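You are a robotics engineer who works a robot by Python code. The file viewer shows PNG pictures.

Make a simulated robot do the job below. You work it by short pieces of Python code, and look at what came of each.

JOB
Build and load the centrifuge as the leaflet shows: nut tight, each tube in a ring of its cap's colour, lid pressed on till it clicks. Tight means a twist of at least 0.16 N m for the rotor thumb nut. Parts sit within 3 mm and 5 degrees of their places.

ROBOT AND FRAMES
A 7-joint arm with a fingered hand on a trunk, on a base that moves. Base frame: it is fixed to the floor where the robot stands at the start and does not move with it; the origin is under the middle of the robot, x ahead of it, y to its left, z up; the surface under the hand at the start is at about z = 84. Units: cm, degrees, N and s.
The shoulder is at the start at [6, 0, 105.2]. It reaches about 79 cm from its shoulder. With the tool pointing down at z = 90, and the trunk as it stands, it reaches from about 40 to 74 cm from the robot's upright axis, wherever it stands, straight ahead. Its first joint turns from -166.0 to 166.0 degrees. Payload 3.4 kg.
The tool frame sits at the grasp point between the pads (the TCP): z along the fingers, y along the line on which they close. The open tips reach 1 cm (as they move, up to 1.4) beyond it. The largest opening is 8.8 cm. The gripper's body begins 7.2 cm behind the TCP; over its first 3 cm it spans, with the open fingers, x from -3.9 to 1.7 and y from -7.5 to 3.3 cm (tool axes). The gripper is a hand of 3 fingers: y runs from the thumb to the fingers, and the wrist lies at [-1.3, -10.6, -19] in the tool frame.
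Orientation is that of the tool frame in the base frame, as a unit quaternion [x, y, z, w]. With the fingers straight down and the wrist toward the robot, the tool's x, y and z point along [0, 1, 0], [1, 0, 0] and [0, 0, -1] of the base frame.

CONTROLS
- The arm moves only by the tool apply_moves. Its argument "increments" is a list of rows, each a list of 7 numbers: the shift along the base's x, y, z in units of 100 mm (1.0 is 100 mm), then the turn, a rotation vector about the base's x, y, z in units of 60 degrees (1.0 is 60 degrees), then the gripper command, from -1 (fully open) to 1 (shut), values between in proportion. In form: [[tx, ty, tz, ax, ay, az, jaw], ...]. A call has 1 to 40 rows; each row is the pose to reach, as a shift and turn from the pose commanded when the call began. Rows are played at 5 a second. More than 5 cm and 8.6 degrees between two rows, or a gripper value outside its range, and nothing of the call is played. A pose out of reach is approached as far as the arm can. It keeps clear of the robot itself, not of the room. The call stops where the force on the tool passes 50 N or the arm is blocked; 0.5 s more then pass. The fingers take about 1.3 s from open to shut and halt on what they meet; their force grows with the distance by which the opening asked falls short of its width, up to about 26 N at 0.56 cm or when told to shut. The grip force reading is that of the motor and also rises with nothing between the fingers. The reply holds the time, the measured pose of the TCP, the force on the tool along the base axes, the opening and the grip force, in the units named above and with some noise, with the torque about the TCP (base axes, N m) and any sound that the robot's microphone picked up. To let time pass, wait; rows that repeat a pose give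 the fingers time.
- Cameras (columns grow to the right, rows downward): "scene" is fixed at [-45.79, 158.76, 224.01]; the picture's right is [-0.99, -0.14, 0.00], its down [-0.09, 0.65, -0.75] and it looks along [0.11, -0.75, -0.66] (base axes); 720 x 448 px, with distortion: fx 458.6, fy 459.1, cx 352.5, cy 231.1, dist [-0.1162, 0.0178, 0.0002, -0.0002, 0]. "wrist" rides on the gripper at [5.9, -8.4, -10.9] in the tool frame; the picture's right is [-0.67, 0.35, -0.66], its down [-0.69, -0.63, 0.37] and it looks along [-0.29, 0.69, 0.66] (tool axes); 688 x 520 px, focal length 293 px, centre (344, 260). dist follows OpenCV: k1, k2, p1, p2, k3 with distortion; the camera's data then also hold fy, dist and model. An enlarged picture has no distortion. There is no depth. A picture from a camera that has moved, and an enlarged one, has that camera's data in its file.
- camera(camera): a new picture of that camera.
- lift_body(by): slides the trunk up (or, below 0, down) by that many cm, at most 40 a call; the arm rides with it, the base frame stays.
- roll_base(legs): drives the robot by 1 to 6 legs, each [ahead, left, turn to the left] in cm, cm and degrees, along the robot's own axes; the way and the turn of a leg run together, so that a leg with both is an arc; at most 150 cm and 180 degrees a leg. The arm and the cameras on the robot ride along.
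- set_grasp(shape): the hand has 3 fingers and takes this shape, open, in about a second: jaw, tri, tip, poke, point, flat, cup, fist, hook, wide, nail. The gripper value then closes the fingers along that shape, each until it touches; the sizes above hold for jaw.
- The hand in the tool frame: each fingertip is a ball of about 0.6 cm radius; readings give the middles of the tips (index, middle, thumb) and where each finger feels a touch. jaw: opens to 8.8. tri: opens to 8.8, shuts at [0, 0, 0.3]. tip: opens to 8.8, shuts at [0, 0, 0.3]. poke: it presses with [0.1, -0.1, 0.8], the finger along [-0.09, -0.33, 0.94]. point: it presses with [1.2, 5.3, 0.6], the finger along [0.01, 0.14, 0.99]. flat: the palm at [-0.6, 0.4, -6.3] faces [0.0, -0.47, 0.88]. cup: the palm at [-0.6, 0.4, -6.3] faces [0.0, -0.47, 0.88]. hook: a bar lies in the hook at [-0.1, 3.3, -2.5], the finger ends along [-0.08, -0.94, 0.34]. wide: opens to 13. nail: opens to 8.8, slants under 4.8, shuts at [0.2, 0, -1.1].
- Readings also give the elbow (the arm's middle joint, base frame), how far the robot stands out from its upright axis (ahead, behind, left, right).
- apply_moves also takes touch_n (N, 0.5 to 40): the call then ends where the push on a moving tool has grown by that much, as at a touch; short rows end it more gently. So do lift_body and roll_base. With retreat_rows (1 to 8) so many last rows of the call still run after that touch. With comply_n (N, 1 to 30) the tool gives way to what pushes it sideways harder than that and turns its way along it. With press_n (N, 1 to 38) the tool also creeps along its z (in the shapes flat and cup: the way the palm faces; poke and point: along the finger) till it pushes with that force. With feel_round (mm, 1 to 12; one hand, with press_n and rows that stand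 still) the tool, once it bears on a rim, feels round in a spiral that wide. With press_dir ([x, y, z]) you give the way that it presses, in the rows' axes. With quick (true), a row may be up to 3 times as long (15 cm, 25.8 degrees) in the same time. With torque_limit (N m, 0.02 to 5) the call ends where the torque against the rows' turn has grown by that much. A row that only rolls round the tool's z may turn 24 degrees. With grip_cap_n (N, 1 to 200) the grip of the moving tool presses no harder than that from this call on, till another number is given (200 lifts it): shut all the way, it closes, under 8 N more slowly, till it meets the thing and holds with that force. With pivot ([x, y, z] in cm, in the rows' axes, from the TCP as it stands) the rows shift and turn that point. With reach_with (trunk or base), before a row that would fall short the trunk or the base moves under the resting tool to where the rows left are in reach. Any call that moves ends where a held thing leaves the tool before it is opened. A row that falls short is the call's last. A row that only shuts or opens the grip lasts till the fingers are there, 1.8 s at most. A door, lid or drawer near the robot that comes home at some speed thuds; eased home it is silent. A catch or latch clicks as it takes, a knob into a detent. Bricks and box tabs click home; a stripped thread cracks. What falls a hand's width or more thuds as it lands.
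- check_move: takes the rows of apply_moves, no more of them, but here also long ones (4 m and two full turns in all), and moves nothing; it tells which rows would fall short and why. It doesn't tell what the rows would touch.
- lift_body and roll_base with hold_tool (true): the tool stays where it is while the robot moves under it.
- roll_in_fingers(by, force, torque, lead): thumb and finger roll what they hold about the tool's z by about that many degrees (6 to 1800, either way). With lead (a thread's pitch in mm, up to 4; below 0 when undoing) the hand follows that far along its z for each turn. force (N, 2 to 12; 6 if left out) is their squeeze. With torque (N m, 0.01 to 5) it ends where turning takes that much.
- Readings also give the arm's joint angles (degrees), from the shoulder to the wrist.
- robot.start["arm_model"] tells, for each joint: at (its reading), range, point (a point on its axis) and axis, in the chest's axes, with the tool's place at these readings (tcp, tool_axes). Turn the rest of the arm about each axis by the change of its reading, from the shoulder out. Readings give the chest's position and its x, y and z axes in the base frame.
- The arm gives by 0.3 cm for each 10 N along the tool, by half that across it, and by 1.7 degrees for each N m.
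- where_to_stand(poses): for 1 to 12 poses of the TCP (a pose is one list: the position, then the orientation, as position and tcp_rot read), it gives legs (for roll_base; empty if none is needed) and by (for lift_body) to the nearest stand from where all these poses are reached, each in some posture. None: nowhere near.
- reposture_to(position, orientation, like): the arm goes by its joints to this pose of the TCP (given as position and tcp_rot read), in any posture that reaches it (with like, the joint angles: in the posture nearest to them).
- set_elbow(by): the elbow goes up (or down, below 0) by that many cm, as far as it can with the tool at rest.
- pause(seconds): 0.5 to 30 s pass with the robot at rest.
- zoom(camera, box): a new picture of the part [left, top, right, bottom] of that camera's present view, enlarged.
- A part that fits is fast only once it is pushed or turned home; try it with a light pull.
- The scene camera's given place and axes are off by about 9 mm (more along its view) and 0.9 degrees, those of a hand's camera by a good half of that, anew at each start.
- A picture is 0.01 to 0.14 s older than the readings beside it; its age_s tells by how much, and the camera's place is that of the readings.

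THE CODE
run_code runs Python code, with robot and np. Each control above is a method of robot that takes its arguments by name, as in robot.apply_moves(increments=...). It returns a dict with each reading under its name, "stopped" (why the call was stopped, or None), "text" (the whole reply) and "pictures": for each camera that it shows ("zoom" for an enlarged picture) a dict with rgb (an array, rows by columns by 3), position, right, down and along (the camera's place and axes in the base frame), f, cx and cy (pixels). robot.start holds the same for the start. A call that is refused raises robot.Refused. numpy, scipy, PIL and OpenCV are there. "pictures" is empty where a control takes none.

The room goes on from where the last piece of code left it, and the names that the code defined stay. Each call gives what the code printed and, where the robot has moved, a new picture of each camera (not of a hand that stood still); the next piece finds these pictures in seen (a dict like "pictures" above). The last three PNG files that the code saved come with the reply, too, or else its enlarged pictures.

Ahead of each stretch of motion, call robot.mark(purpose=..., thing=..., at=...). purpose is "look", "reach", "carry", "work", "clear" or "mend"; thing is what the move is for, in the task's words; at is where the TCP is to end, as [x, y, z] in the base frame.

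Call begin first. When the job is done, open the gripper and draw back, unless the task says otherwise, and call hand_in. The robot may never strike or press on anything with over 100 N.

Request:
begin()

```text
The code runs in /workdir/runs/start0.
time_s: 0.0
position: [46.46, 0.77, 118.1]
tcp_rot: [0.707, 0.707, 0.0, 0.001]
ft_force: [-0.6, -0.2, -0.2]
torque: [-0.02, 0.04, -0.01]
grip_width: 8.73
gripper_force: 0.0
shape: jaw
fingertips: [[0.49, 4.97, 0.14], [-0.87, 4.96, 0.33], [-0.01, -4.96, 0.13]]
joint angles: [-2.3, -9.2, -2.8, 94.8, -0.1, 57.3, -0.6]
elbow: [5.01, -0.41, 131.24]
trunk travel left (down, up): [-52.5, 6.5]
robot x, y, heading: [-0.26, -0.11, 0.2]
stands out: [52.9, 24.5, 25.5, 23.6]
chest position: [0.09, 0.03, 105.16]
chest axes: [[1.0, 0.0, 0.0005], [0.0, 1.0, -0.0005], [-0.0005, 0.0005, 1.0]]
at 0 s; pictures: scene, wrist
```

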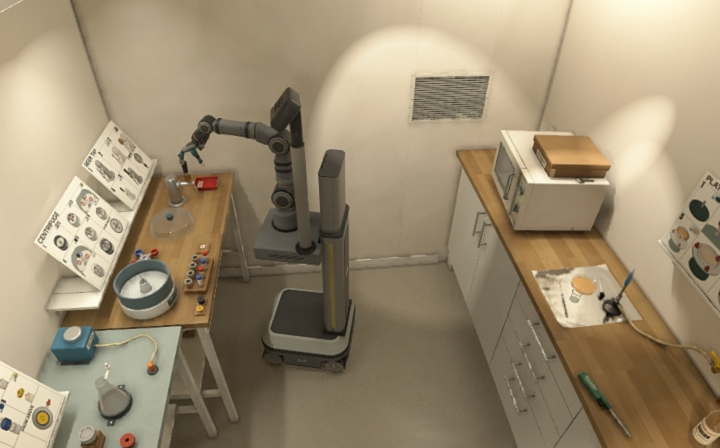

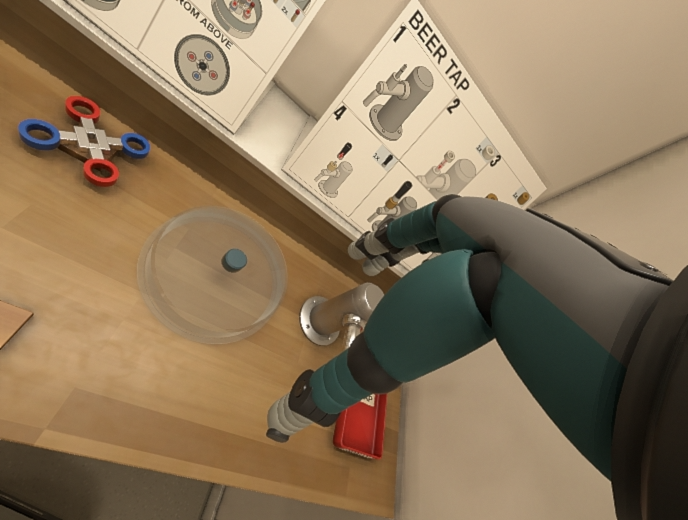

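```python
import numpy as np, cv2
from PIL import Image
print(robot.start.keys())
print(robot.start['arm_model'])
def save(p,name): Image.fromarray(p['rgb']).save(name)
r=robot.zoom(camera='scene',box=[30,165,140,295]); 
print(r['text']); print({k:v for k,v in r['pictures']['zoom'].items() if k!='rgb'}, r['pictures']['zoom']['rgb'].shape)
save(r['pictures']['zoom'],'a.png')
r=robot.zoom(camera='scene',box=[105,230,225,330]); save(r['pictures']['zoom'],'b.png')
r=robot.zoom(camera='scene',box=[120,160,240,260]); save(r['pictures']['zoom'],'c.png')
for k,p in robot.start['pictures'].items(): print(k,{a:v for a,v in p.items() if a!='rgb'})
```

```text
dict_keys(['stopped', 'text', 'time_s', 'position', 'tcp_rot', 'ft_force', 'torque', 'grip_width', 'gripper_force', 'shape', 'fingertips', 'joint angles', 'elbow', 'trunk travel left (down, up)', 'robot x, y, heading', 'stands out', 'chest position', 'chest axes', 'pictures', 'arm_model'])
{'at': [-2.28, -9.15, -2.75, 94.85, -0.11, 57.3, -0.56], 'range': [[-164.0, 164.0], [-84.0, 118.0], [-147.0, 147.0], [2.0, 147.0], [-164.0, 164.0], [-115.0, 115.0], [-172.0, 172.0]], 'point': [[6.05, -0.05, -15.32], [6.05, -0.06, 0.03], [4.82, -0.11, 7.75], [5.31, -0.27, 26.28], [14.97, -0.37, 30.44], [36.03, -0.55, 32.01], [40.24, -0.54, 26.41]], 'axis': [[-0.0005, 0.0005, -1.0], [-0.0399, 0.9992, 0.0006], [-0.1584, -0.0069, 0.9874], [0.0076, 0.9999, 0.0082], [0.9972, -0.0082, 0.0743], [0.0077, 1.0, 0.0063], [0.6014, 0.0004, -0.799]], 'slides': [False, False, False, False, False, False, False], 'tcp': [46.61, 0.73, 13.02], 'tool_axes': [[0.0, 1.0, 0.0005], [1.0, 0.0, -0.0005], [-0.0005, 0.0005, -1.0]]}
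3.25 times; it has an f, cx and cy of its own
{'position': array([-45.79, 158.76, 224.01]), 'right': array([-0.99  , -0.1408,  0.    ]), 'down': array([-0.0924,  0.6498, -0.7545]), 'along': array([ 0.1062, -0.747 , -0.6563]), 'f': 1491.1, 'cx': 1273.1, 'cy': 229.0, 'age_s': 0.112} (450, 720, 3)
scene {'position': array([-45.79, 158.76, 224.01]), 'right': array([-0.99  , -0.1408,  0.    ]), 'down': array([-0.0924,  0.6498, -0.7545]), 'along': array([ 0.1062, -0.747 , -0.6563]), 'f': 458.6, 'cx': 352.5, 'cy': 231.1, 'fy': 459.1, 'dist': array([-0.1162,  0.0178,  0.0002, -0.0002,  0.    ]), 'model': 'radial', 'age_s': 0.112}
wrist {'position': array([ 38.04,   6.72, 129.26]), 'right': array([ 0.3493, -0.6685,  0.6567]), 'down': array([-0.6292, -0.6866, -0.3643]), 'along': array([ 0.6944, -0.286 , -0.6604]), 'f': 292.6, 'cx': 344.0, 'cy': 260.0, 'age_s': 0.111}
at 0 s; pictures: a.png, b.png, c.png
```

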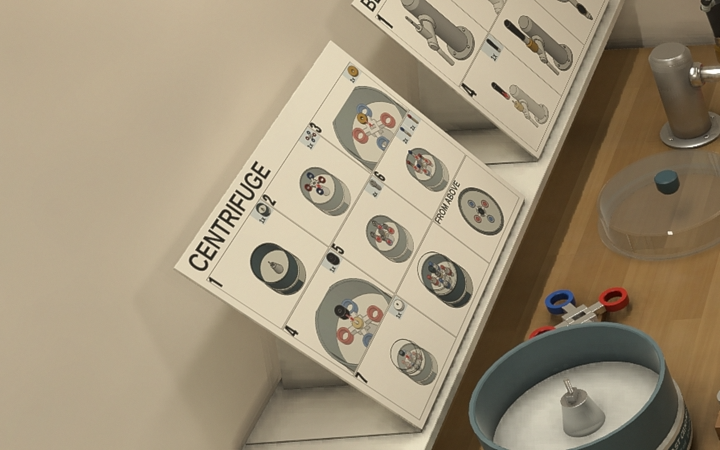

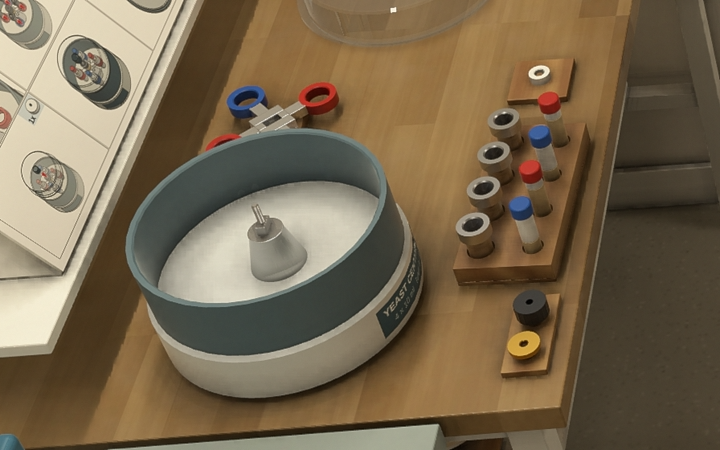

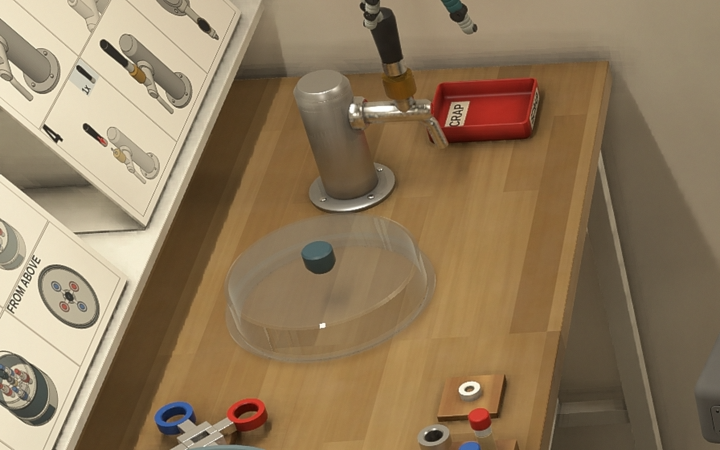

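```python
def zoom(cam,box,name=None):
    r=robot.zoom(camera=cam,box=box); p=r['pictures']['zoom']
    if name: save(p,name)
    return p
def rectify(name, box, rot=0):
    pass
pa=zoom('scene',[55,170,115,230]); pb=zoom('scene',[30,215,105,280]); pc=zoom('scene',[75,205,135,265]); 
def rot(p,ang,name,s=1.5):
    im=Image.fromarray(p['rgb']); im=im.resize((int(im.width*s),int(im.height*s)),Image.LANCZOS).rotate(ang,expand=True,resample=Image.BICUBIC); im.save(name)
rot(pa,-55,'a.png');rot(pb,-55,'b.png');rot(pc,-55,'c.png')
```

```text
at 0 s; pictures: a.png, b.png, c.png
```

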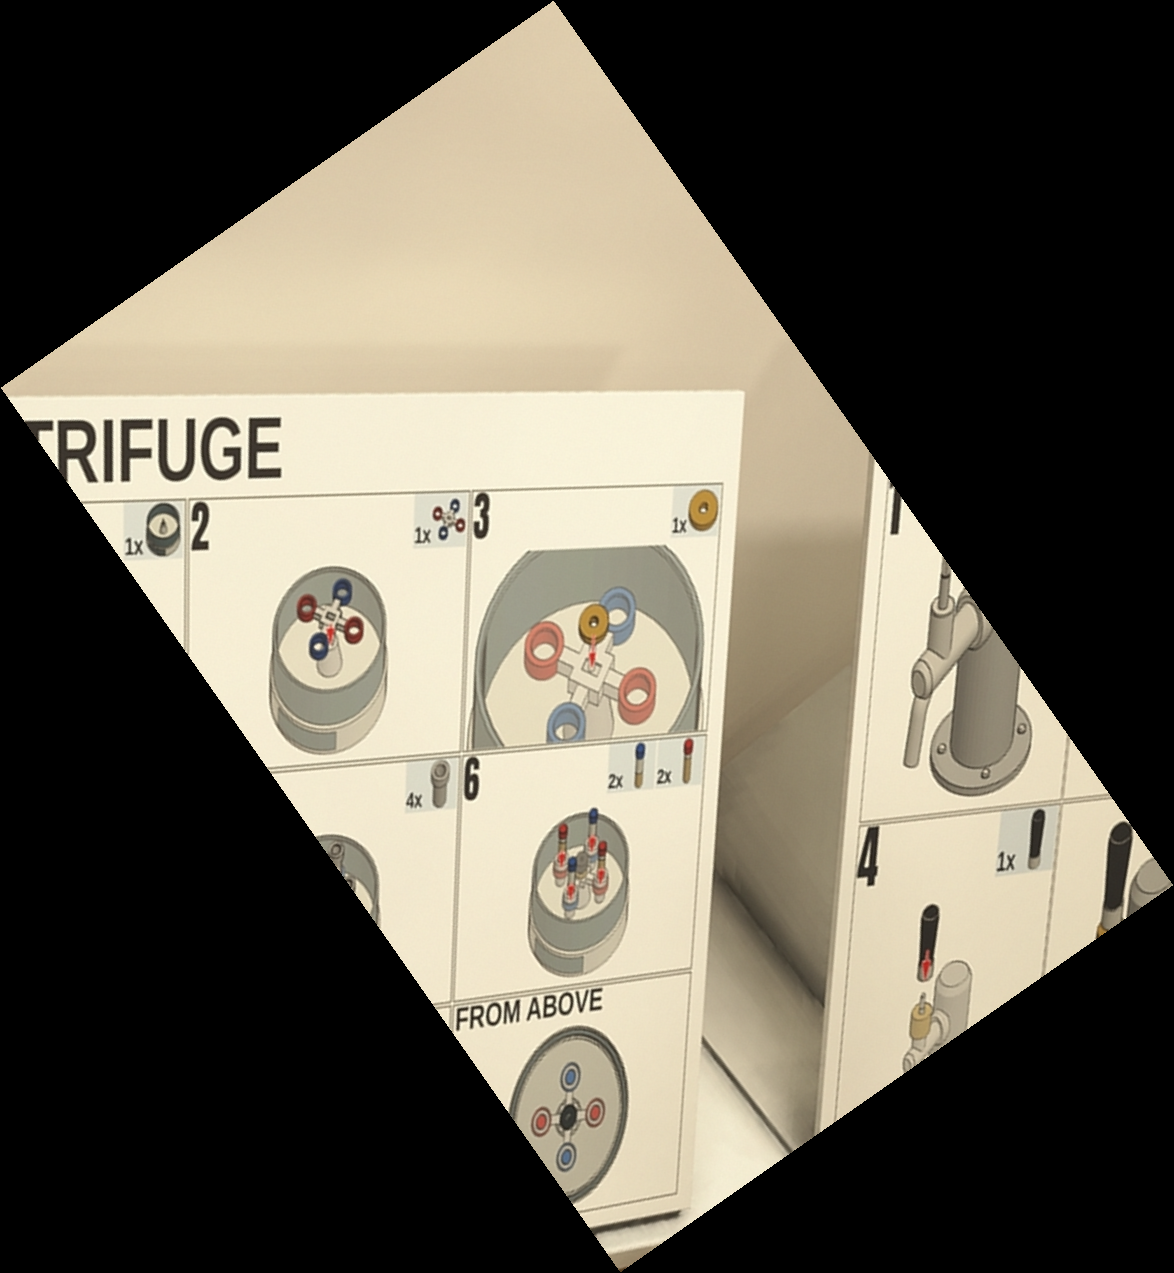

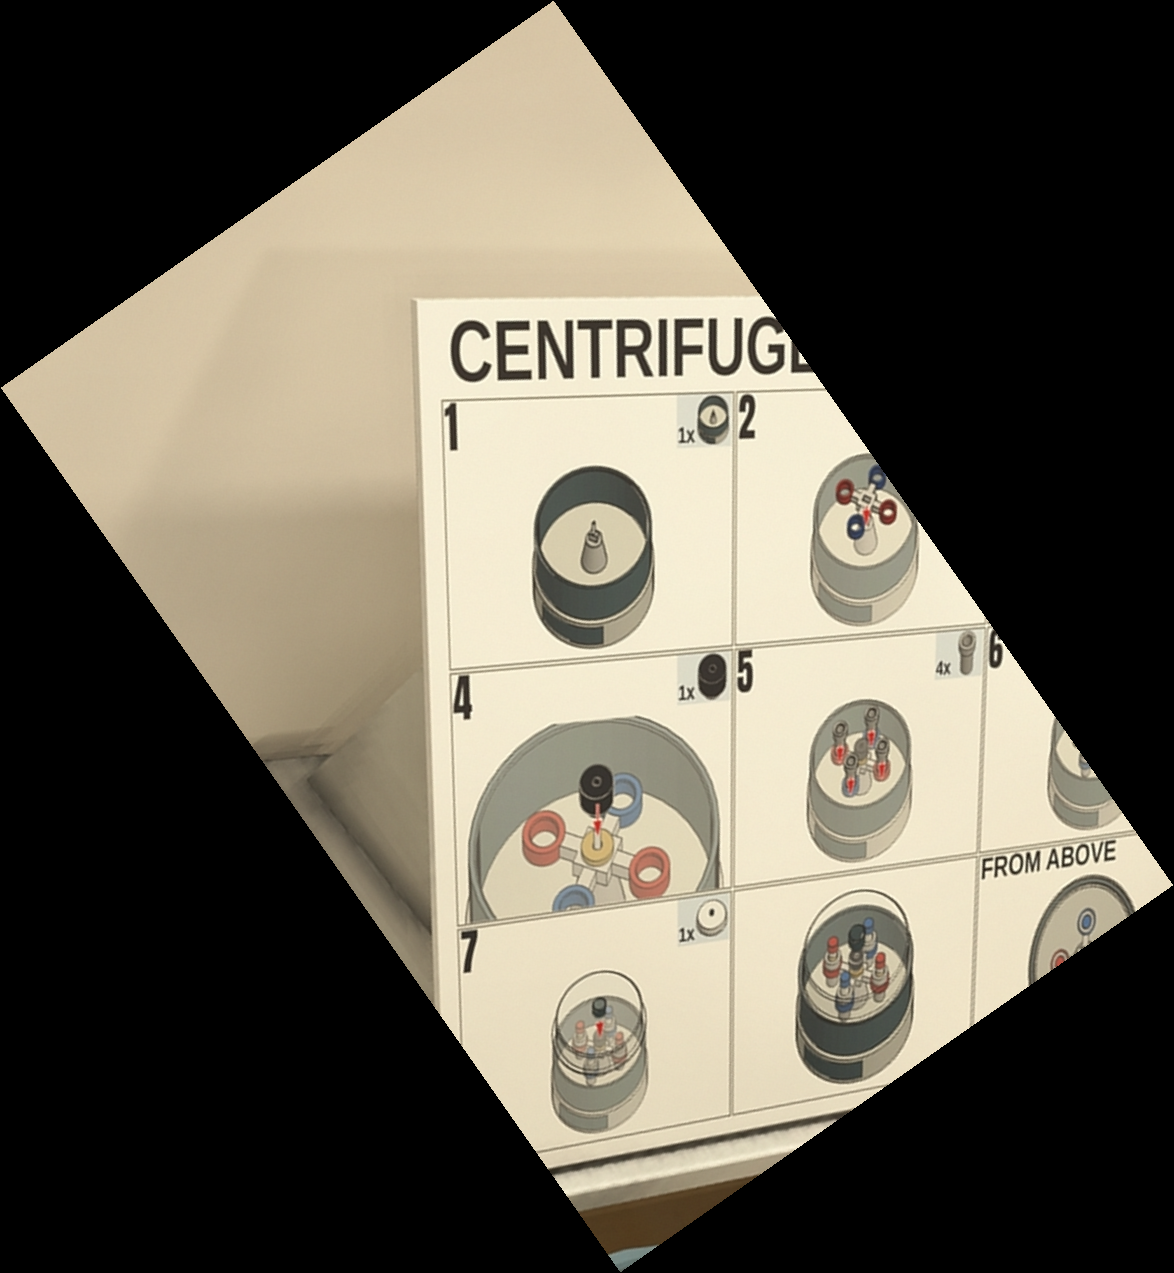

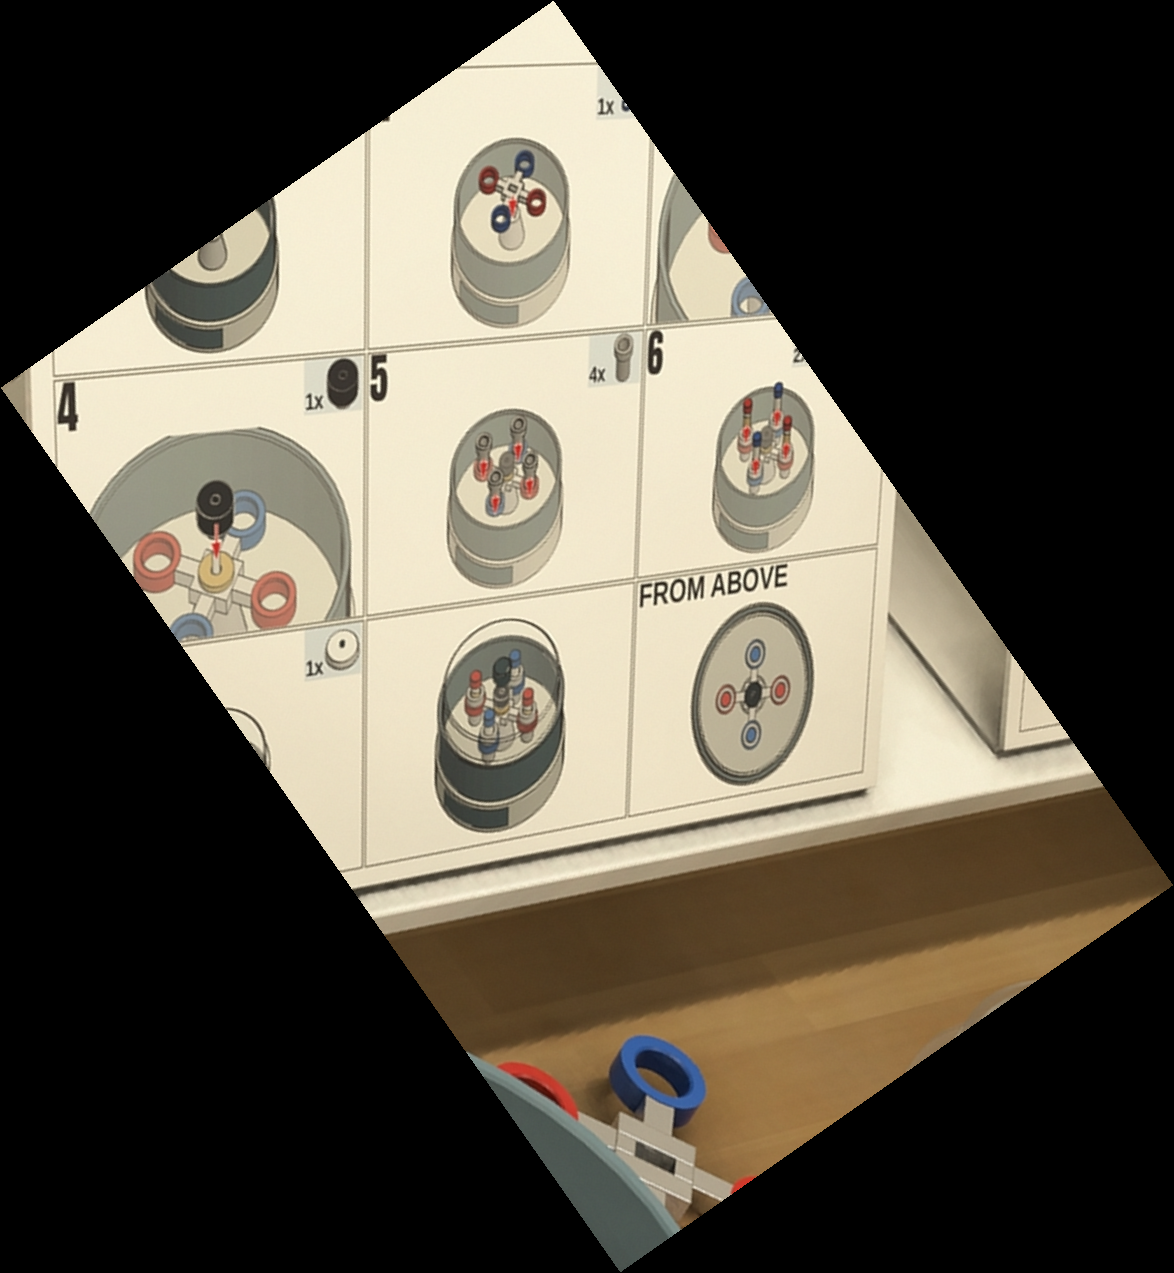

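```python
z1=zoom('scene',[125,255,170,295],'a.png'); z2=zoom('scene',[180,240,220,290],'b.png'); z3=zoom('scene',[180,280,220,320],'c.png')
for z in (z1,z2,z3): print(z['f'],z['cx'],z['cy'])
```

```text
4962.6 2636.7 -263.0
4052.1 1727.3 -79.3
4996.3 2049.4 -537.7
at 0 s; pictures: a.png, b.png, c.png
```

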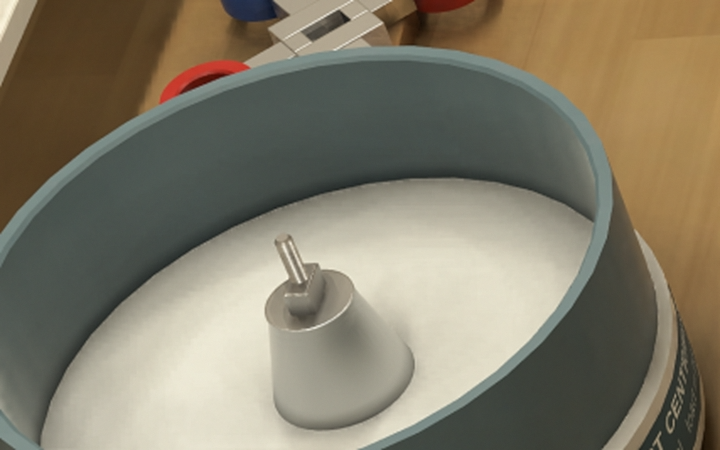

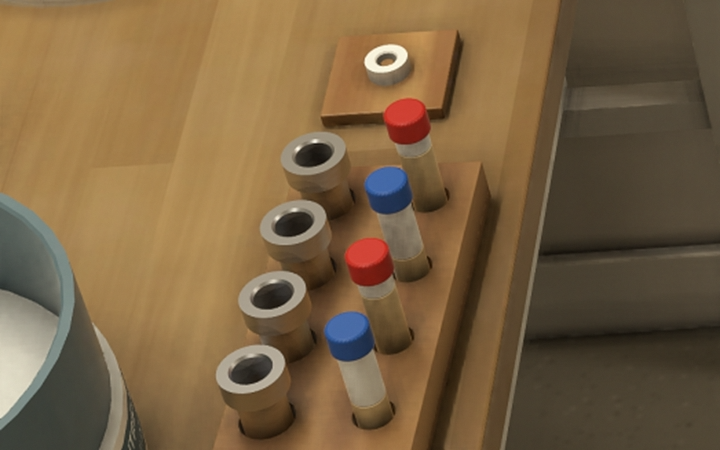

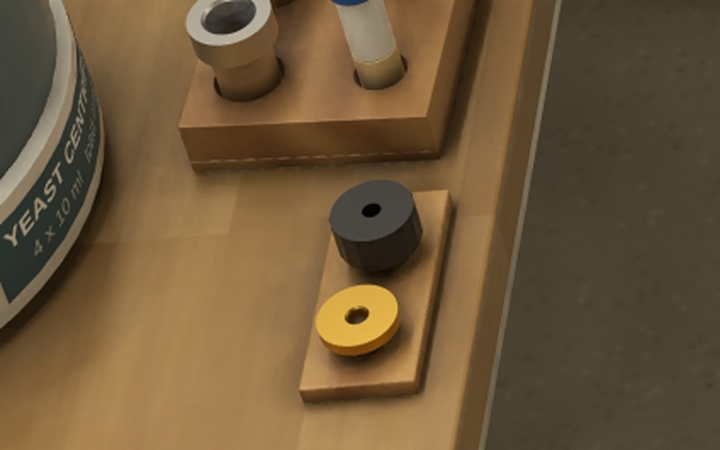

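```python
w1=zoom('wrist',[10,85,160,200],'a.png'); w2=zoom('wrist',[120,195,310,355],'b.png'); w3=zoom('wrist',[130,0,330,130],'c.png')
for z in (w1,w2,w3): print({k:v for k,v in z.items() if k!='rgb'},z['rgb'].shape)
```

```text
{'position': array([ 38.04,   6.72, 129.26]), 'right': array([ 0.3493, -0.6685,  0.6567]), 'down': array([-0.6292, -0.6866, -0.3643]), 'along': array([ 0.6944, -0.286 , -0.6604]), 'f': 1323.2, 'cx': 1515.1, 'cy': 791.3, 'age_s': 0.111} (520, 688, 3)
{'position': array([ 38.04,   6.72, 129.26]), 'right': array([ 0.3493, -0.6685,  0.6567]), 'down': array([-0.6292, -0.6866, -0.3643]), 'along': array([ 0.6944, -0.286 , -0.6604]), 'f': 951.0, 'cx': 763.2, 'cy': 211.2, 'age_s': 0.111} (520, 688, 3)
{'position': array([ 38.04,   6.72, 129.26]), 'right': array([ 0.3493, -0.6685,  0.6567]), 'down': array([-0.6292, -0.6866, -0.3643]), 'along': array([ 0.6944, -0.286 , -0.6604]), 'f': 1006.6, 'cx': 736.2, 'cy': 894.4, 'age_s': 0.111} (520, 688, 3)
at 0 s; pictures: a.png, b.png, c.png
```

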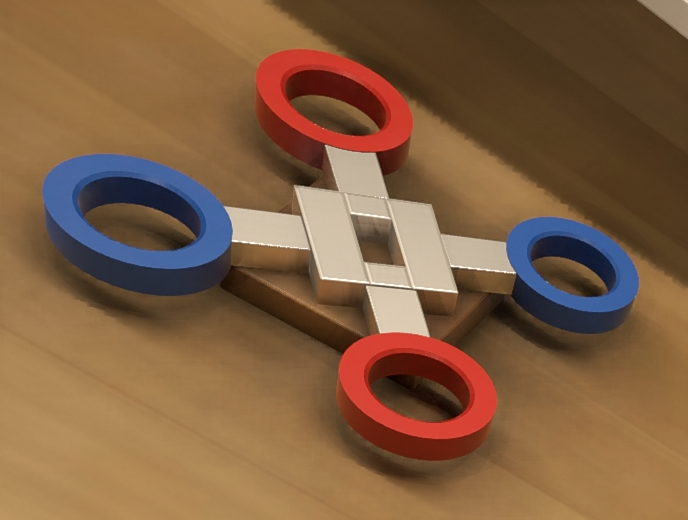

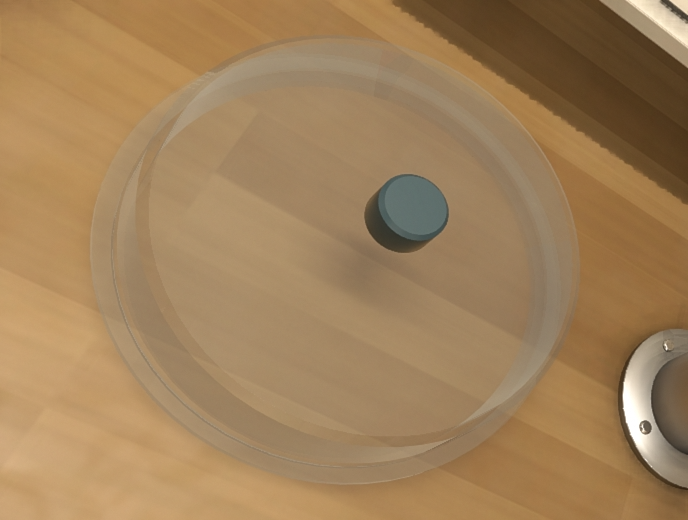

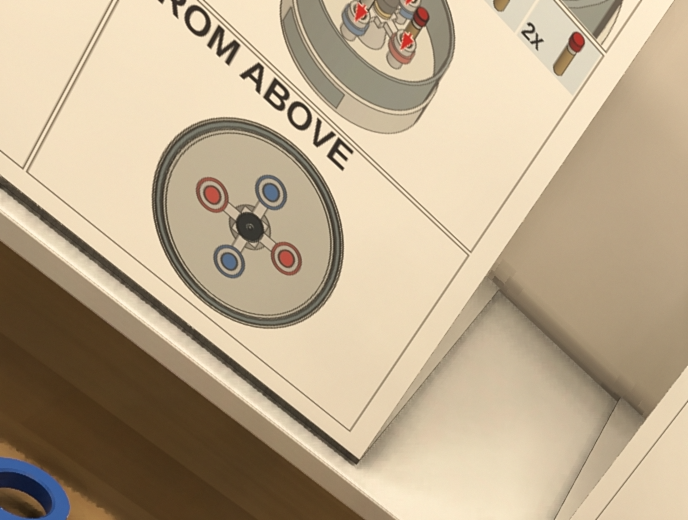

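```python
from scipy.spatial.transform import Rotation as Rot
def ray(p,u,v):
    if 'dist' in p and p.get('dist') is not None:
        K=np.array([[p['f'],0,p['cx']],[0,p.get('fy',p['f']),p['cy']],[0,0,1.]])
        x,y=cv2.undistortPoints(np.array([[[u,v]]],float),K,np.array(p['dist'],float)).ravel()
    else: x=(u-p['cx'])/p['f']; y=(v-p['cy'])/p['f']
    d=np.array(p['along'])+x*np.array(p['right'])+y*np.array(p['down'])
    return np.array(p['position'],float),d/np.linalg.norm(d)
def hit(p,u,v,z):
    o,d=ray(p,u,v); return o+d*(z-o[2])/d[2]
def tri(*obs):
    A=np.zeros((3,3));b=np.zeros(3);rs=[]
    for p,u,v in obs:
        o,d=ray(p,u,v);M=np.eye(3)-np.outer(d,d);A+=M;b+=M@o;rs.append((o,M))
    X=np.linalg.solve(A,b)
    return X,[round(float(np.linalg.norm(M@(X-o))),2) for o,M in rs]
def proj(p,X):
    d=np.array(X,float)-p['position']; z=d@p['along']; x=d@p['right']/z; y=d@p['down']/z
    if 'dist' in p:
        k=p['dist']; r2=x*x+y*y; s=1+k[0]*r2+k[1]*r2*r2; x*=s;y*=s
    return np.array([p['cx']+p['f']*x,p['cy']+p['f']*y]).T
np.set_printoptions(precision=2,suppress=True)
sb=zoom('scene',[105,230,225,330]); sc=zoom('scene',[120,160,240,260])
print('knob',tri((sc,317,250),(w2,413,207)))
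print('red near',tri((sb,319,93),(w1,416,383)))
print('blue',tri((sb,246,97),(w1,573,263)))
print('hub',tri((sb,272,118),(w1,376,240)))
for n,uv in dict(red1=(334,98),blue1=(137,210),red2=(416,383),blue2=(573,263),hub=(376,240)).items(): print(n,hit(w1,*uv,87))
for n,uv,z in [('bowl',(257,217),96),('spindle',(256,206),96),('wash',(524,343),86),('nut',(530,301),87),('b1',(504,120),91),('b4',(473,227),91),('t1',(549,99),93),('t4',(521,205),93),('tablecorner',(562,408),84),('white',(539,72),86)]: print(n,hit(sb,*uv,z))
print(robot.start['text'])
```

```text
knob (array([64.45,  5.08, 88.03]), [0.33, 0.33])
red near (array([62.78, 26.44, 84.71]), [0.31, 0.31])
blue (array([70.03, 27.91, 84.57]), [0.24, 0.24])
hub (array([65.58, 30.68, 84.83]), [0.35, 0.35])
red1 [66.55 33.56 87.  ]
blue1 [59.7  32.12 87.  ]
red2 [61.17 25.32 87.  ]
blue2 [68.02 26.68 87.  ]
hub [63.85 29.37 87.  ]
bowl [52.3  52.67 96.  ]
spindle [53.04 51.44 96.  ]
wash [29.05 55.28 86.  ]
nut [29.87 51.37 87.  ]
b1 [38.95 33.35 91.  ]
b4 [36.18 46.92 91.  ]
t1 [34.57 31.9  93.  ]
t4 [31.77 45.45 93.  ]
tablecorner [24.02 60.2  84.  ]
white [41.41 21.47 86.  ]
time_s: 0.0
position: [46.46, 0.77, 118.1]
tcp_rot: [0.707, 0.707, 0.0, 0.001]
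ft_force: [-0.6, -0.2, -0.2]
torque: [-0.02, 0.04, -0.01]
grip_width: 8.73
gripper_force: 0.0
shape: jaw
fingertips: [[0.49, 4.97, 0.14], [-0.87, 4.96, 0.33], [-0.01, -4.96, 0.13]]
joint angles: [-2.3, -9.2, -2.8, 94.8, -0.1, 57.3, -0.6]
elbow: [5.01, -0.41, 131.24]
trunk travel left (down, up): [-52.5, 6.5]
robot x, y, heading: [-0.26, -0.11, 0.2]
stands out: [52.9, 24.5, 25.5, 23.6]
chest position: [0.09, 0.03, 105.16]
chest axes: [[1.0, 0.0, 0.0005], [0.0, 1.0, -0.0005], [-0.0005, 0.0005, 1.0]]
at 0 s; pictures: 014_zoom.png, 015_zoom.png
```

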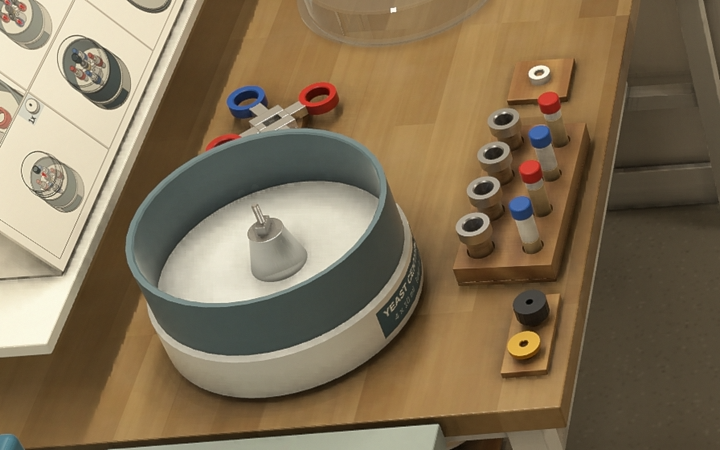

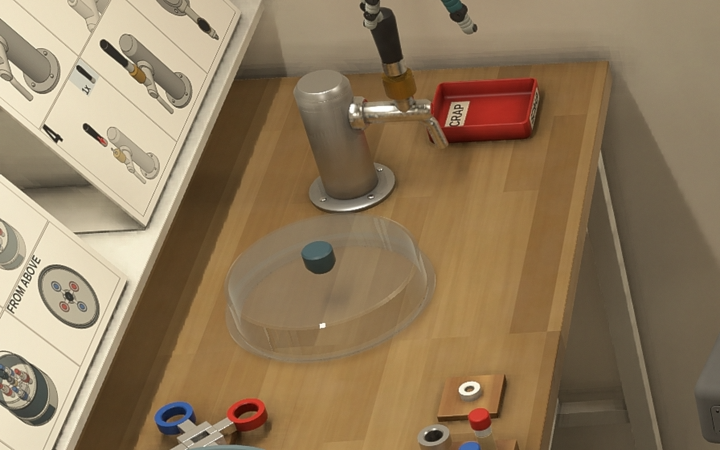

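```python
def Rtool(psi):
    c,s=np.cos(np.radians(psi)),np.sin(np.radians(psi))
    return np.array([[-s,c,0],[c,s,0],[0,0,-1.]])
def quat(psi): return list(Rot.from_matrix(Rtool(psi)).as_quat())
st=robot.start
R0=Rot.from_quat(st['tcp_rot']).as_matrix(); P0=np.array(st['position'])
pw=st['pictures']['wrist']
print('cam in tool',R0.T@(pw['position']-P0),R0.T@pw['right'],R0.T@pw['down'],R0.T@pw['along'])
def mark_tips(p,st,name):
    R=Rot.from_quat(st['tcp_rot']).as_matrix(); P=np.array(st['position']); im=p['rgb'].copy()
    for t in st['fingertips']:
        X=P+R@np.array(t); uv=proj(p,X); rr=0.6*p['f']/((X-p['position'])@p['along'])
        cv2.circle(im,(int(uv[0]),int(uv[1])),int(rr),(255,0,0),1)
    Image.fromarray(im).save(name)
t1=zoom('wrist',[245,360,355,460]); t2=zoom('wrist',[335,205,435,290])
mark_tips(t1,st,'a.png'); mark_tips(t2,st,'b.png')
poses=[[64,29.5,87]+quat(57),[52,51,95]+quat(90),[52,51,108]+quat(45),[29,55,86]+quat(60),[34,32,93]+quat(30),[34,32,106]+quat(30),[63,4,91]+quat(0),[57,51,104]+quat(45)]
print(robot.where_to_stand(poses=poses)['text'])
for uv in [(286,292),(305,293),(320,265),(300,266)]: print(hit(z1,*uv,95))
```

```text
cam in tool [  5.93  -8.4  -11.18] [-0.67  0.35 -0.66] [-0.69 -0.63  0.36] [-0.29  0.69  0.66]
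legs: [[15.0, 7.5, 0.0], [0.0, 0.0, 15.0]]
by: -10.0
[52.59 52.92 95.  ]
[51.9  52.87 95.  ]
[52.04 51.55 95.  ]
[52.71 51.69 95.  ]
at 0 s; pictures: scene, wrist, a.png, b.png
```

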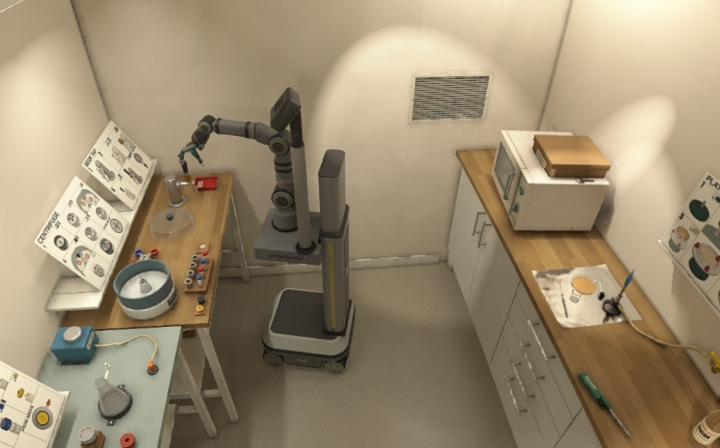

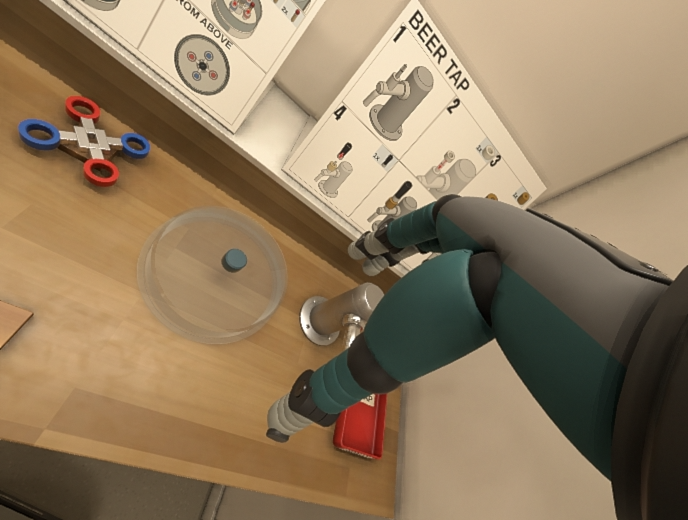

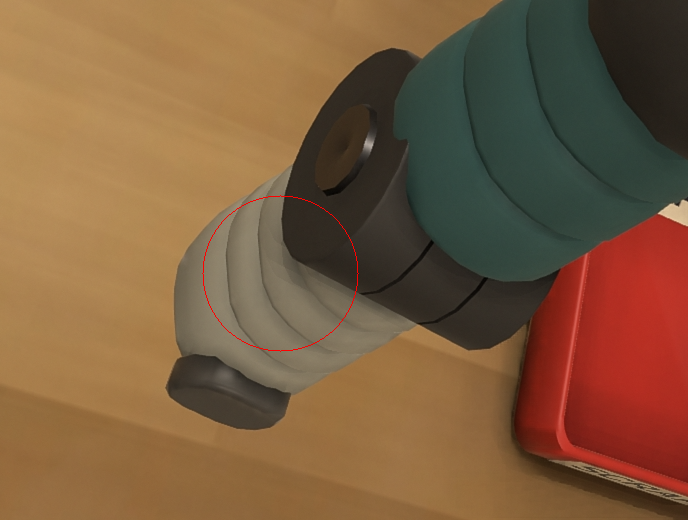

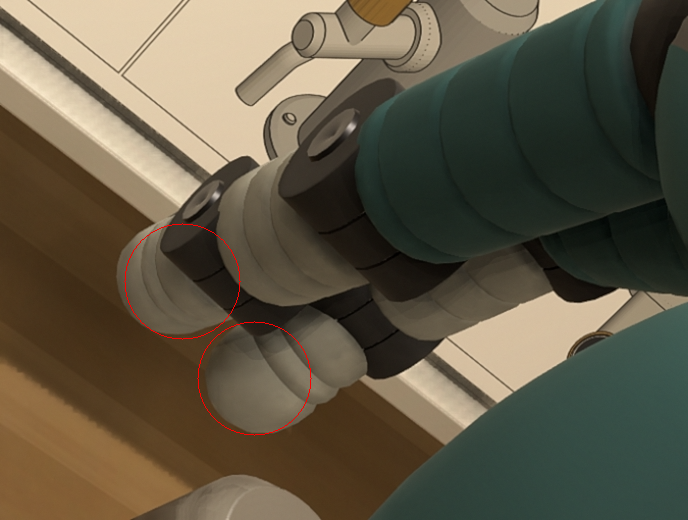

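```python
from scipy.optimize import least_squares
am=robot.start['arm_model']
AX=np.array(am['axis']);PT=np.array(am['point']);Q0=np.array(am['at']);RG=np.array(am['range'])
TCP0=np.array(am['tcp']);TA0=np.array(am['tool_axes']).T
def fk(q,full=False):
    R=np.eye(3);t=np.zeros(3);pts=[]
    for i in range(7):
        pts.append(R@PT[i]+t)
        Ri=Rot.from_rotvec(AX[i]/np.linalg.norm(AX[i])*np.radians(q[i]-Q0[i])).as_matrix()
        ti=PT[i]-Ri@PT[i]
        t=R@ti+t;R=R@Ri
    if full: return R@TCP0+t,R@TA0,pts
    return R@TCP0+t,R@TA0
def ik(P,R,chest,head=0,q0=None):
    H=Rot.from_euler('z',head,degrees=True).as_matrix()
    Pl=H.T@(np.array(P)-chest);Rl=H.T@R
    if q0 is None:
        q0=Q0.copy(); q0[0]=-np.degrees(np.arctan2(Pl[1],Pl[0]-6)); q0[1]=20
    def res(q):
        p,r=fk(q); return np.r_[p-Pl,20*Rot.from_matrix(r@Rl.T).as_rotvec(),0.001*(q-q0),0.003*q[2]]
    s=least_squares(res,np.clip(q0,RG[:,0]+1,RG[:,1]-1),bounds=(RG[:,0],RG[:,1]))
    return s.x,np.linalg.norm(s.fun[:6])
tests=[('rotor57',[64,29.5,87],57),('rotor12',[64,29.5,87],12),('rotor-33',[64,29.5,87],-33),('rotor57hi',[64,29.5,102],57),('sp96',[52,51,95],96),('sp6',[52,51,95],6),('sp45hi',[52,51,110],45),('wash',[29,55,86],60),('t1',[34,32,93],30),('t1hi',[34,32,106],30),('lid',[63,4,90],0),('lidhi',[63,4,105],0),('far',[57,53,104],45)]
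for chest in ([0,15,105.2],[0,20,105.2],[0,20,98]):
    print(chest)
    for n,P,psi in tests:
        q,e=ik(P,Rtool(psi),np.array(chest,float)); print('  ',n,np.round(q),round(e,2))
```

```text
[0, 15, 105.2]
   rotor57 [ -3.  58.   5.  57.  34.  46. -73.] 0.0
   rotor12 [-14.  47.  -1.  77.  -1.  19.   2.] 0.0
   rotor-33 [-25.  54.  -6.  64. -36.  45.  78.] 0.0
   rotor57hi [ -4.  51.   3.  42.  28.  65. -58.] 0.0
   sp96 [-26.  56.   4.  45.  33.  67. -78.] 0.0
   sp6 [-47.  39.  -5.  74. -30.  40.  56.] 0.0
   sp45hi [-35.  33.   0.  56.   7.  54. -12.] 0.0
   wash [-55.  25.   3. 118.  -0.   1.  -2.] 0.0
   t1 [-30. -12.  -1. 147.   3.   9.  -4.] 0.1
   t1hi [-30. -27.  -1. 132.   1.  37.  -1.] 0.0
   lid [ 18.  41.   4.  81.  17.  23. -29.] 0.0
   lidhi [ 15.  32.   1.  67.  12.  45. -20.] 0.0
   far [-34.  51.   1.  38.   8.  55. -14.] 0.0
[0, 20, 105.2]
   rotor57 [  3.  57.   6.  58.  36.  49. -78.] 0.0
   rotor12 [ -6.  45.   2.  80.   6.  18. -10.] 0.0
   rotor-33 [-21.  50.  -7.  71. -37.  40.  76.] 0.0
   rotor57hi [  2.  50.   4.  44.  30.  67. -64.] 0.0
   sp96 [-21.  49.   5.  58.  35.  65. -86.] 0.0
   sp6 [-42.  32.  -5.  86. -31.  34.  55.] 0.0
   sp45hi [-30.  25.   1.  68.  11.  51. -19.] 0.0
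   wash [-42.  18.  12. 128. -18.  -3.  10.] 0.0
   t1 [-26. -14.  -9. 147.  24.  15. -35.] 1.34
   t1hi [-20. -32.  -3. 136.   9.  40. -18.] 0.0
   lid [ 23.  45.   4.  75.  21.  27. -37.] 0.0
   lidhi [ 21.  36.   2.  60.  15.  49. -27.] 0.0
   far [-28.  40.   1.  56.  12.  49. -21.] 0.0
[0, 20, 98]
   rotor57 [  2.  51.   4.  55.  33.  56. -72.] 0.0
   rotor12 [-7. 38.  1. 78.  5. 27. -9.] 0.0
   rotor-33 [-20.  44.  -5.  69. -33.  47.  68.] 0.0
   rotor57hi [  0.  59.   3.  14.  28.  85. -53.] 0.32
   sp96 [-21.  47.   4.  49.  33.  75. -78.] 0.0
   sp6 [-41.  27.  -3.  79. -26.  44.  47.] 0.0
   sp45hi [-30.  30.   1.  48.   9.  67. -16.] 0.0
   wash [-52.   6.   1. 126.  20.  11. -25.] 0.0
   t1 [-21. -28.  -4. 144.  13.  28. -22.] 0.0
   t1hi [-20. -32.  -3. 123.   7.  53. -15.] 0.0
   lid [ 22.  39.   3.  71.  18.  37. -32.] 0.0
   lidhi [ 21.  40.   1.  42.  13.  64. -22.] 0.0
   far [-29.  45.   1.  35.  10.  65. -17.] 0.0
at 0 s; pictures: none, as the robot has not moved
```

```python
LOG=[]
cur={}
def upd(r,show=True):
    global cur
    cur=r; LOG.append({k:v for k,v in r.items() if k!='pictures'})
    if show:
        R=Rot.from_quat(r['tcp_rot']).as_matrix()
        psi=np.degrees(np.arctan2(R[1,1],R[0,1]))
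        extra=[l for l in r['text'].split('\n') if not l.startswith(('time_s','position','tcp_rot','ft_force','torque:','grip_width','gripper_force','shape','joint angles','elbow','trunk travel','robot x','stands out','chest','fingertips'))]
        print('t',r['time_s'],'P',r['position'],'psi %.1f'%psi,'z',np.round(R[:,2],3).tolist(),'F',r['ft_force'],'T',r['torque'],'w',r['grip_width'],'gf',r['gripper_force'],'|',' / '.join(extra))
    return r
VIEWS={}
def snap(name,cam='wrist'):
    r=robot.camera(camera=cam); p=r['pictures'][cam]; p['P']=np.array(cur['position']); p['R']=Rot.from_quat(cur['tcp_rot']).as_matrix(); VIEWS[name]=p; return p
def zm(name,box,file=None,cam='wrist'):
    p=zoom(cam,[int(round(b)) for b in box],file); p['P']=np.array(cur['position']); p['R']=Rot.from_quat(cur['tcp_rot']).as_matrix(); VIEWS[name]=p; return p
upd(robot.start)
for w in (w1,w2,w3,pw): w['P']=P0; w['R']=R0
v0=snap('v0')
w4=zm('w4',[280,270,420,375])
robot.mark(purpose='reach',thing='rotor',at=[46.5,14.8,118.1])
r=upd(robot.roll_base(legs=[[0,14,0]])); print(r['text'])
```

```text
t 0.0 P [46.46, 0.77, 118.1] psi 0.0 z [0.001, -0.001, -1.0] F [-0.6, -0.2, -0.2] T [-0.02, 0.04, -0.01] w 8.73 gf 0.0 | 
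t 1.8 P [46.51, 14.98, 118.11] psi 0.0 z [0.003, -0.003, -1.0] F [-0.3, -0.2, 0.3] T [0.03, -0.02, -0.02] w 8.74 gf 0.1 | 
time_s: 1.8
position: [46.51, 14.98, 118.11]
tcp_rot: [0.707, 0.707, 0.0, 0.002]
ft_force: [-0.3, -0.2, 0.3]
torque: [0.03, -0.02, -0.02]
grip_width: 8.74
gripper_force: 0.1
shape: jaw
fingertips: [[0.49, 4.97, 0.14], [-0.87, 4.96, 0.33], [-0.01, -4.96, 0.13]]
joint angles: [-2.3, -9.1, -2.8, 94.8, -0.1, 57.2, -0.6]
elbow: [5.1, 13.99, 131.79]
trunk travel left (down, up): [-52.5, 6.5]
robot x, y, heading: [0.4, 14.05, -0.1]
stands out: [52.9, 24.5, 26.3, 26.3]
chest position: [-0.05, 14.15, 105.18]
chest axes: [[1.0, 0.0, 0.0005], [0.0, 1.0, -0.0005], [-0.0005, 0.0005, 1.0]]
at 2 s; pictures: scene, wrist, 021_zoom.png
```

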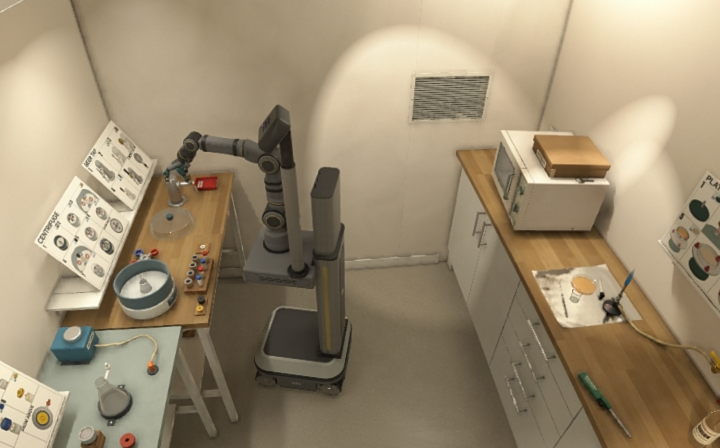

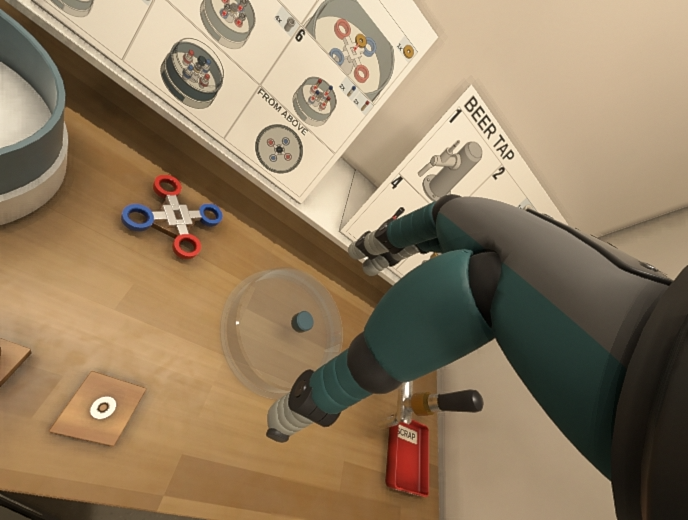

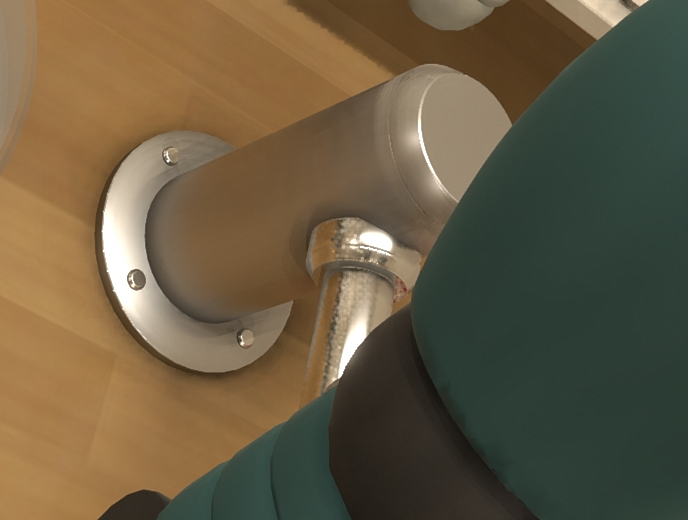

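```python
v1=snap('v1')
for i in range(3):
    p=robot.camera(camera='wrist')['pictures']['wrist']; print(p['position'],p['along'].round(4).tolist(),p['right'].round(4).tolist())
print(v1['R'].T@(v1['position']-v1['P']))
a=zm('v1rot',[112,168,232,266],'a.png'); b=zm('v1leaf',[150,0,440,200],'b.png'); c=zm('v1lid',[205,260,355,400],'c.png')
```

```text
[ 38.12  20.81 128.95] [0.6959, -0.2867, -0.6585] [0.3478, -0.6677, 0.6582]
[ 38.12  20.81 128.95] [0.6959, -0.2867, -0.6585] [0.3478, -0.6677, 0.6582]
[ 38.12  20.81 128.95] [0.6959, -0.2867, -0.6585] [0.3478, -0.6677, 0.6582]
[  5.8   -8.36 -10.88]
at 2 s; pictures: a.png, b.png, c.png
```

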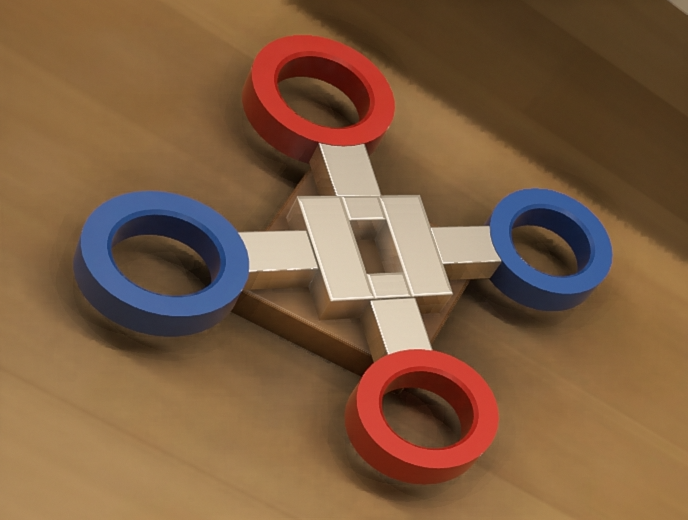

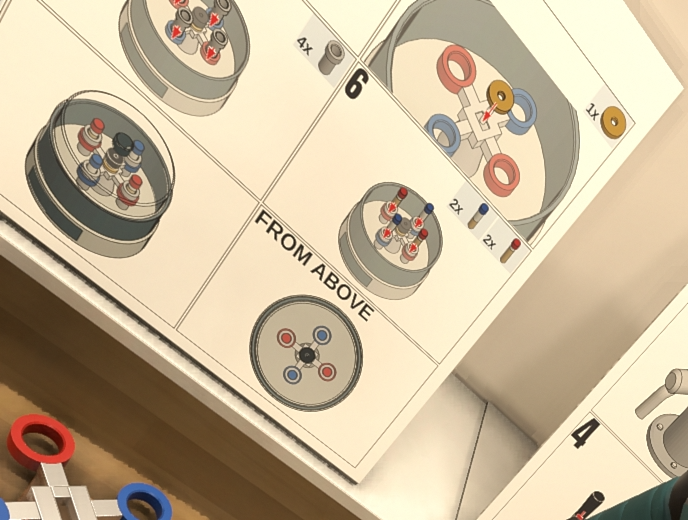

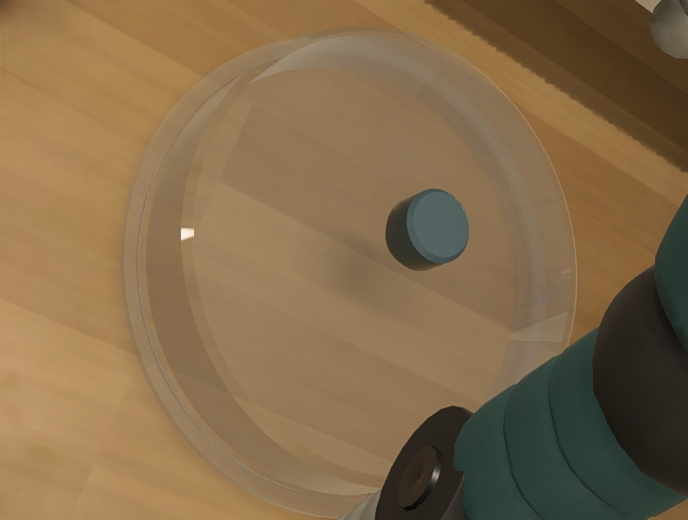

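```python
a=VIEWS['v1rot'];c=VIEWS['v1lid']
cs=[((294,185),(298,196)),((433,204),(420,195)),((458,292),(452,294)),((319,279),(328,299))]
H=[]
for u,v in cs:
    X,e=tri((w1,*u),(a,*v));H.append(X);print(X,e)
H=np.array(H);print(H.mean(0),[np.linalg.norm(H[i]-H[(i+1)%4]) for i in range(4)])
print('knob',tri((w2,413,207),(c,437,226)))
print('arm top',tri((w1,228,206),(a,238,232)),tri((w1,365,286),(a,372,299)))
z=H.mean(0)[2]
for n,uv in dict(h1=(351,219),h2=(384,219),h3=(398,274),h4=(367,274)).items(): print(n,hit(a,*uv,z))
for n,uv in dict(red1=(324,88),blue1=(164,250),red2=(428,408),blue2=(550,240)).items(): print(n,hit(a,*uv,z))
print('leaflet corner',tri((v0,233,133),(v1,301,203)), 'top', tri((v0,418,1),(v1,472,86)))
print('tray',tri((v0,381,458),(v1,428,495)))
```

```text
[63.43 31.56 86.93] [0.03, 0.03]
[66.15 29.86 86.84] [0.05, 0.05]
[64.38 27.22 86.89] [0.05, 0.05]
[61.8  29.04 86.72] [0.02, 0.02]
[63.94 29.42 86.85] [np.float64(3.211062965672801), np.float64(3.18240428474935), np.float64(3.1639907159101903), np.float64(3.0083981420103587)]
knob (array([61.99,  5.17, 91.23]), [0.05, 0.05])
arm top (array([61.62, 31.67, 86.72]), [0.07, 0.07]) (array([62.56, 28.36, 86.85]), [0.01, 0.01])
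h1 [64.01 30.35 86.85]
h2 [64.7  29.87 86.85]
h3 [63.68 28.49 86.85]
h4 [63.05 28.96 86.85]
red1 [66.59 33.6  86.85]
blue1 [59.75 32.21 86.85]
red2 [61.18 25.28 86.85]
blue2 [67.98 26.75 86.85]
leaflet corner (array([74.24, 18.23, 96.71]), [0.02, 0.02]) top (array([ 93.71,  13.07, 122.04]), [0.08, 0.08])
tray (array([ 54.42, -36.97,  86.17]), [0.02, 0.02])
at 2 s; pictures: none, as the robot has not moved
```

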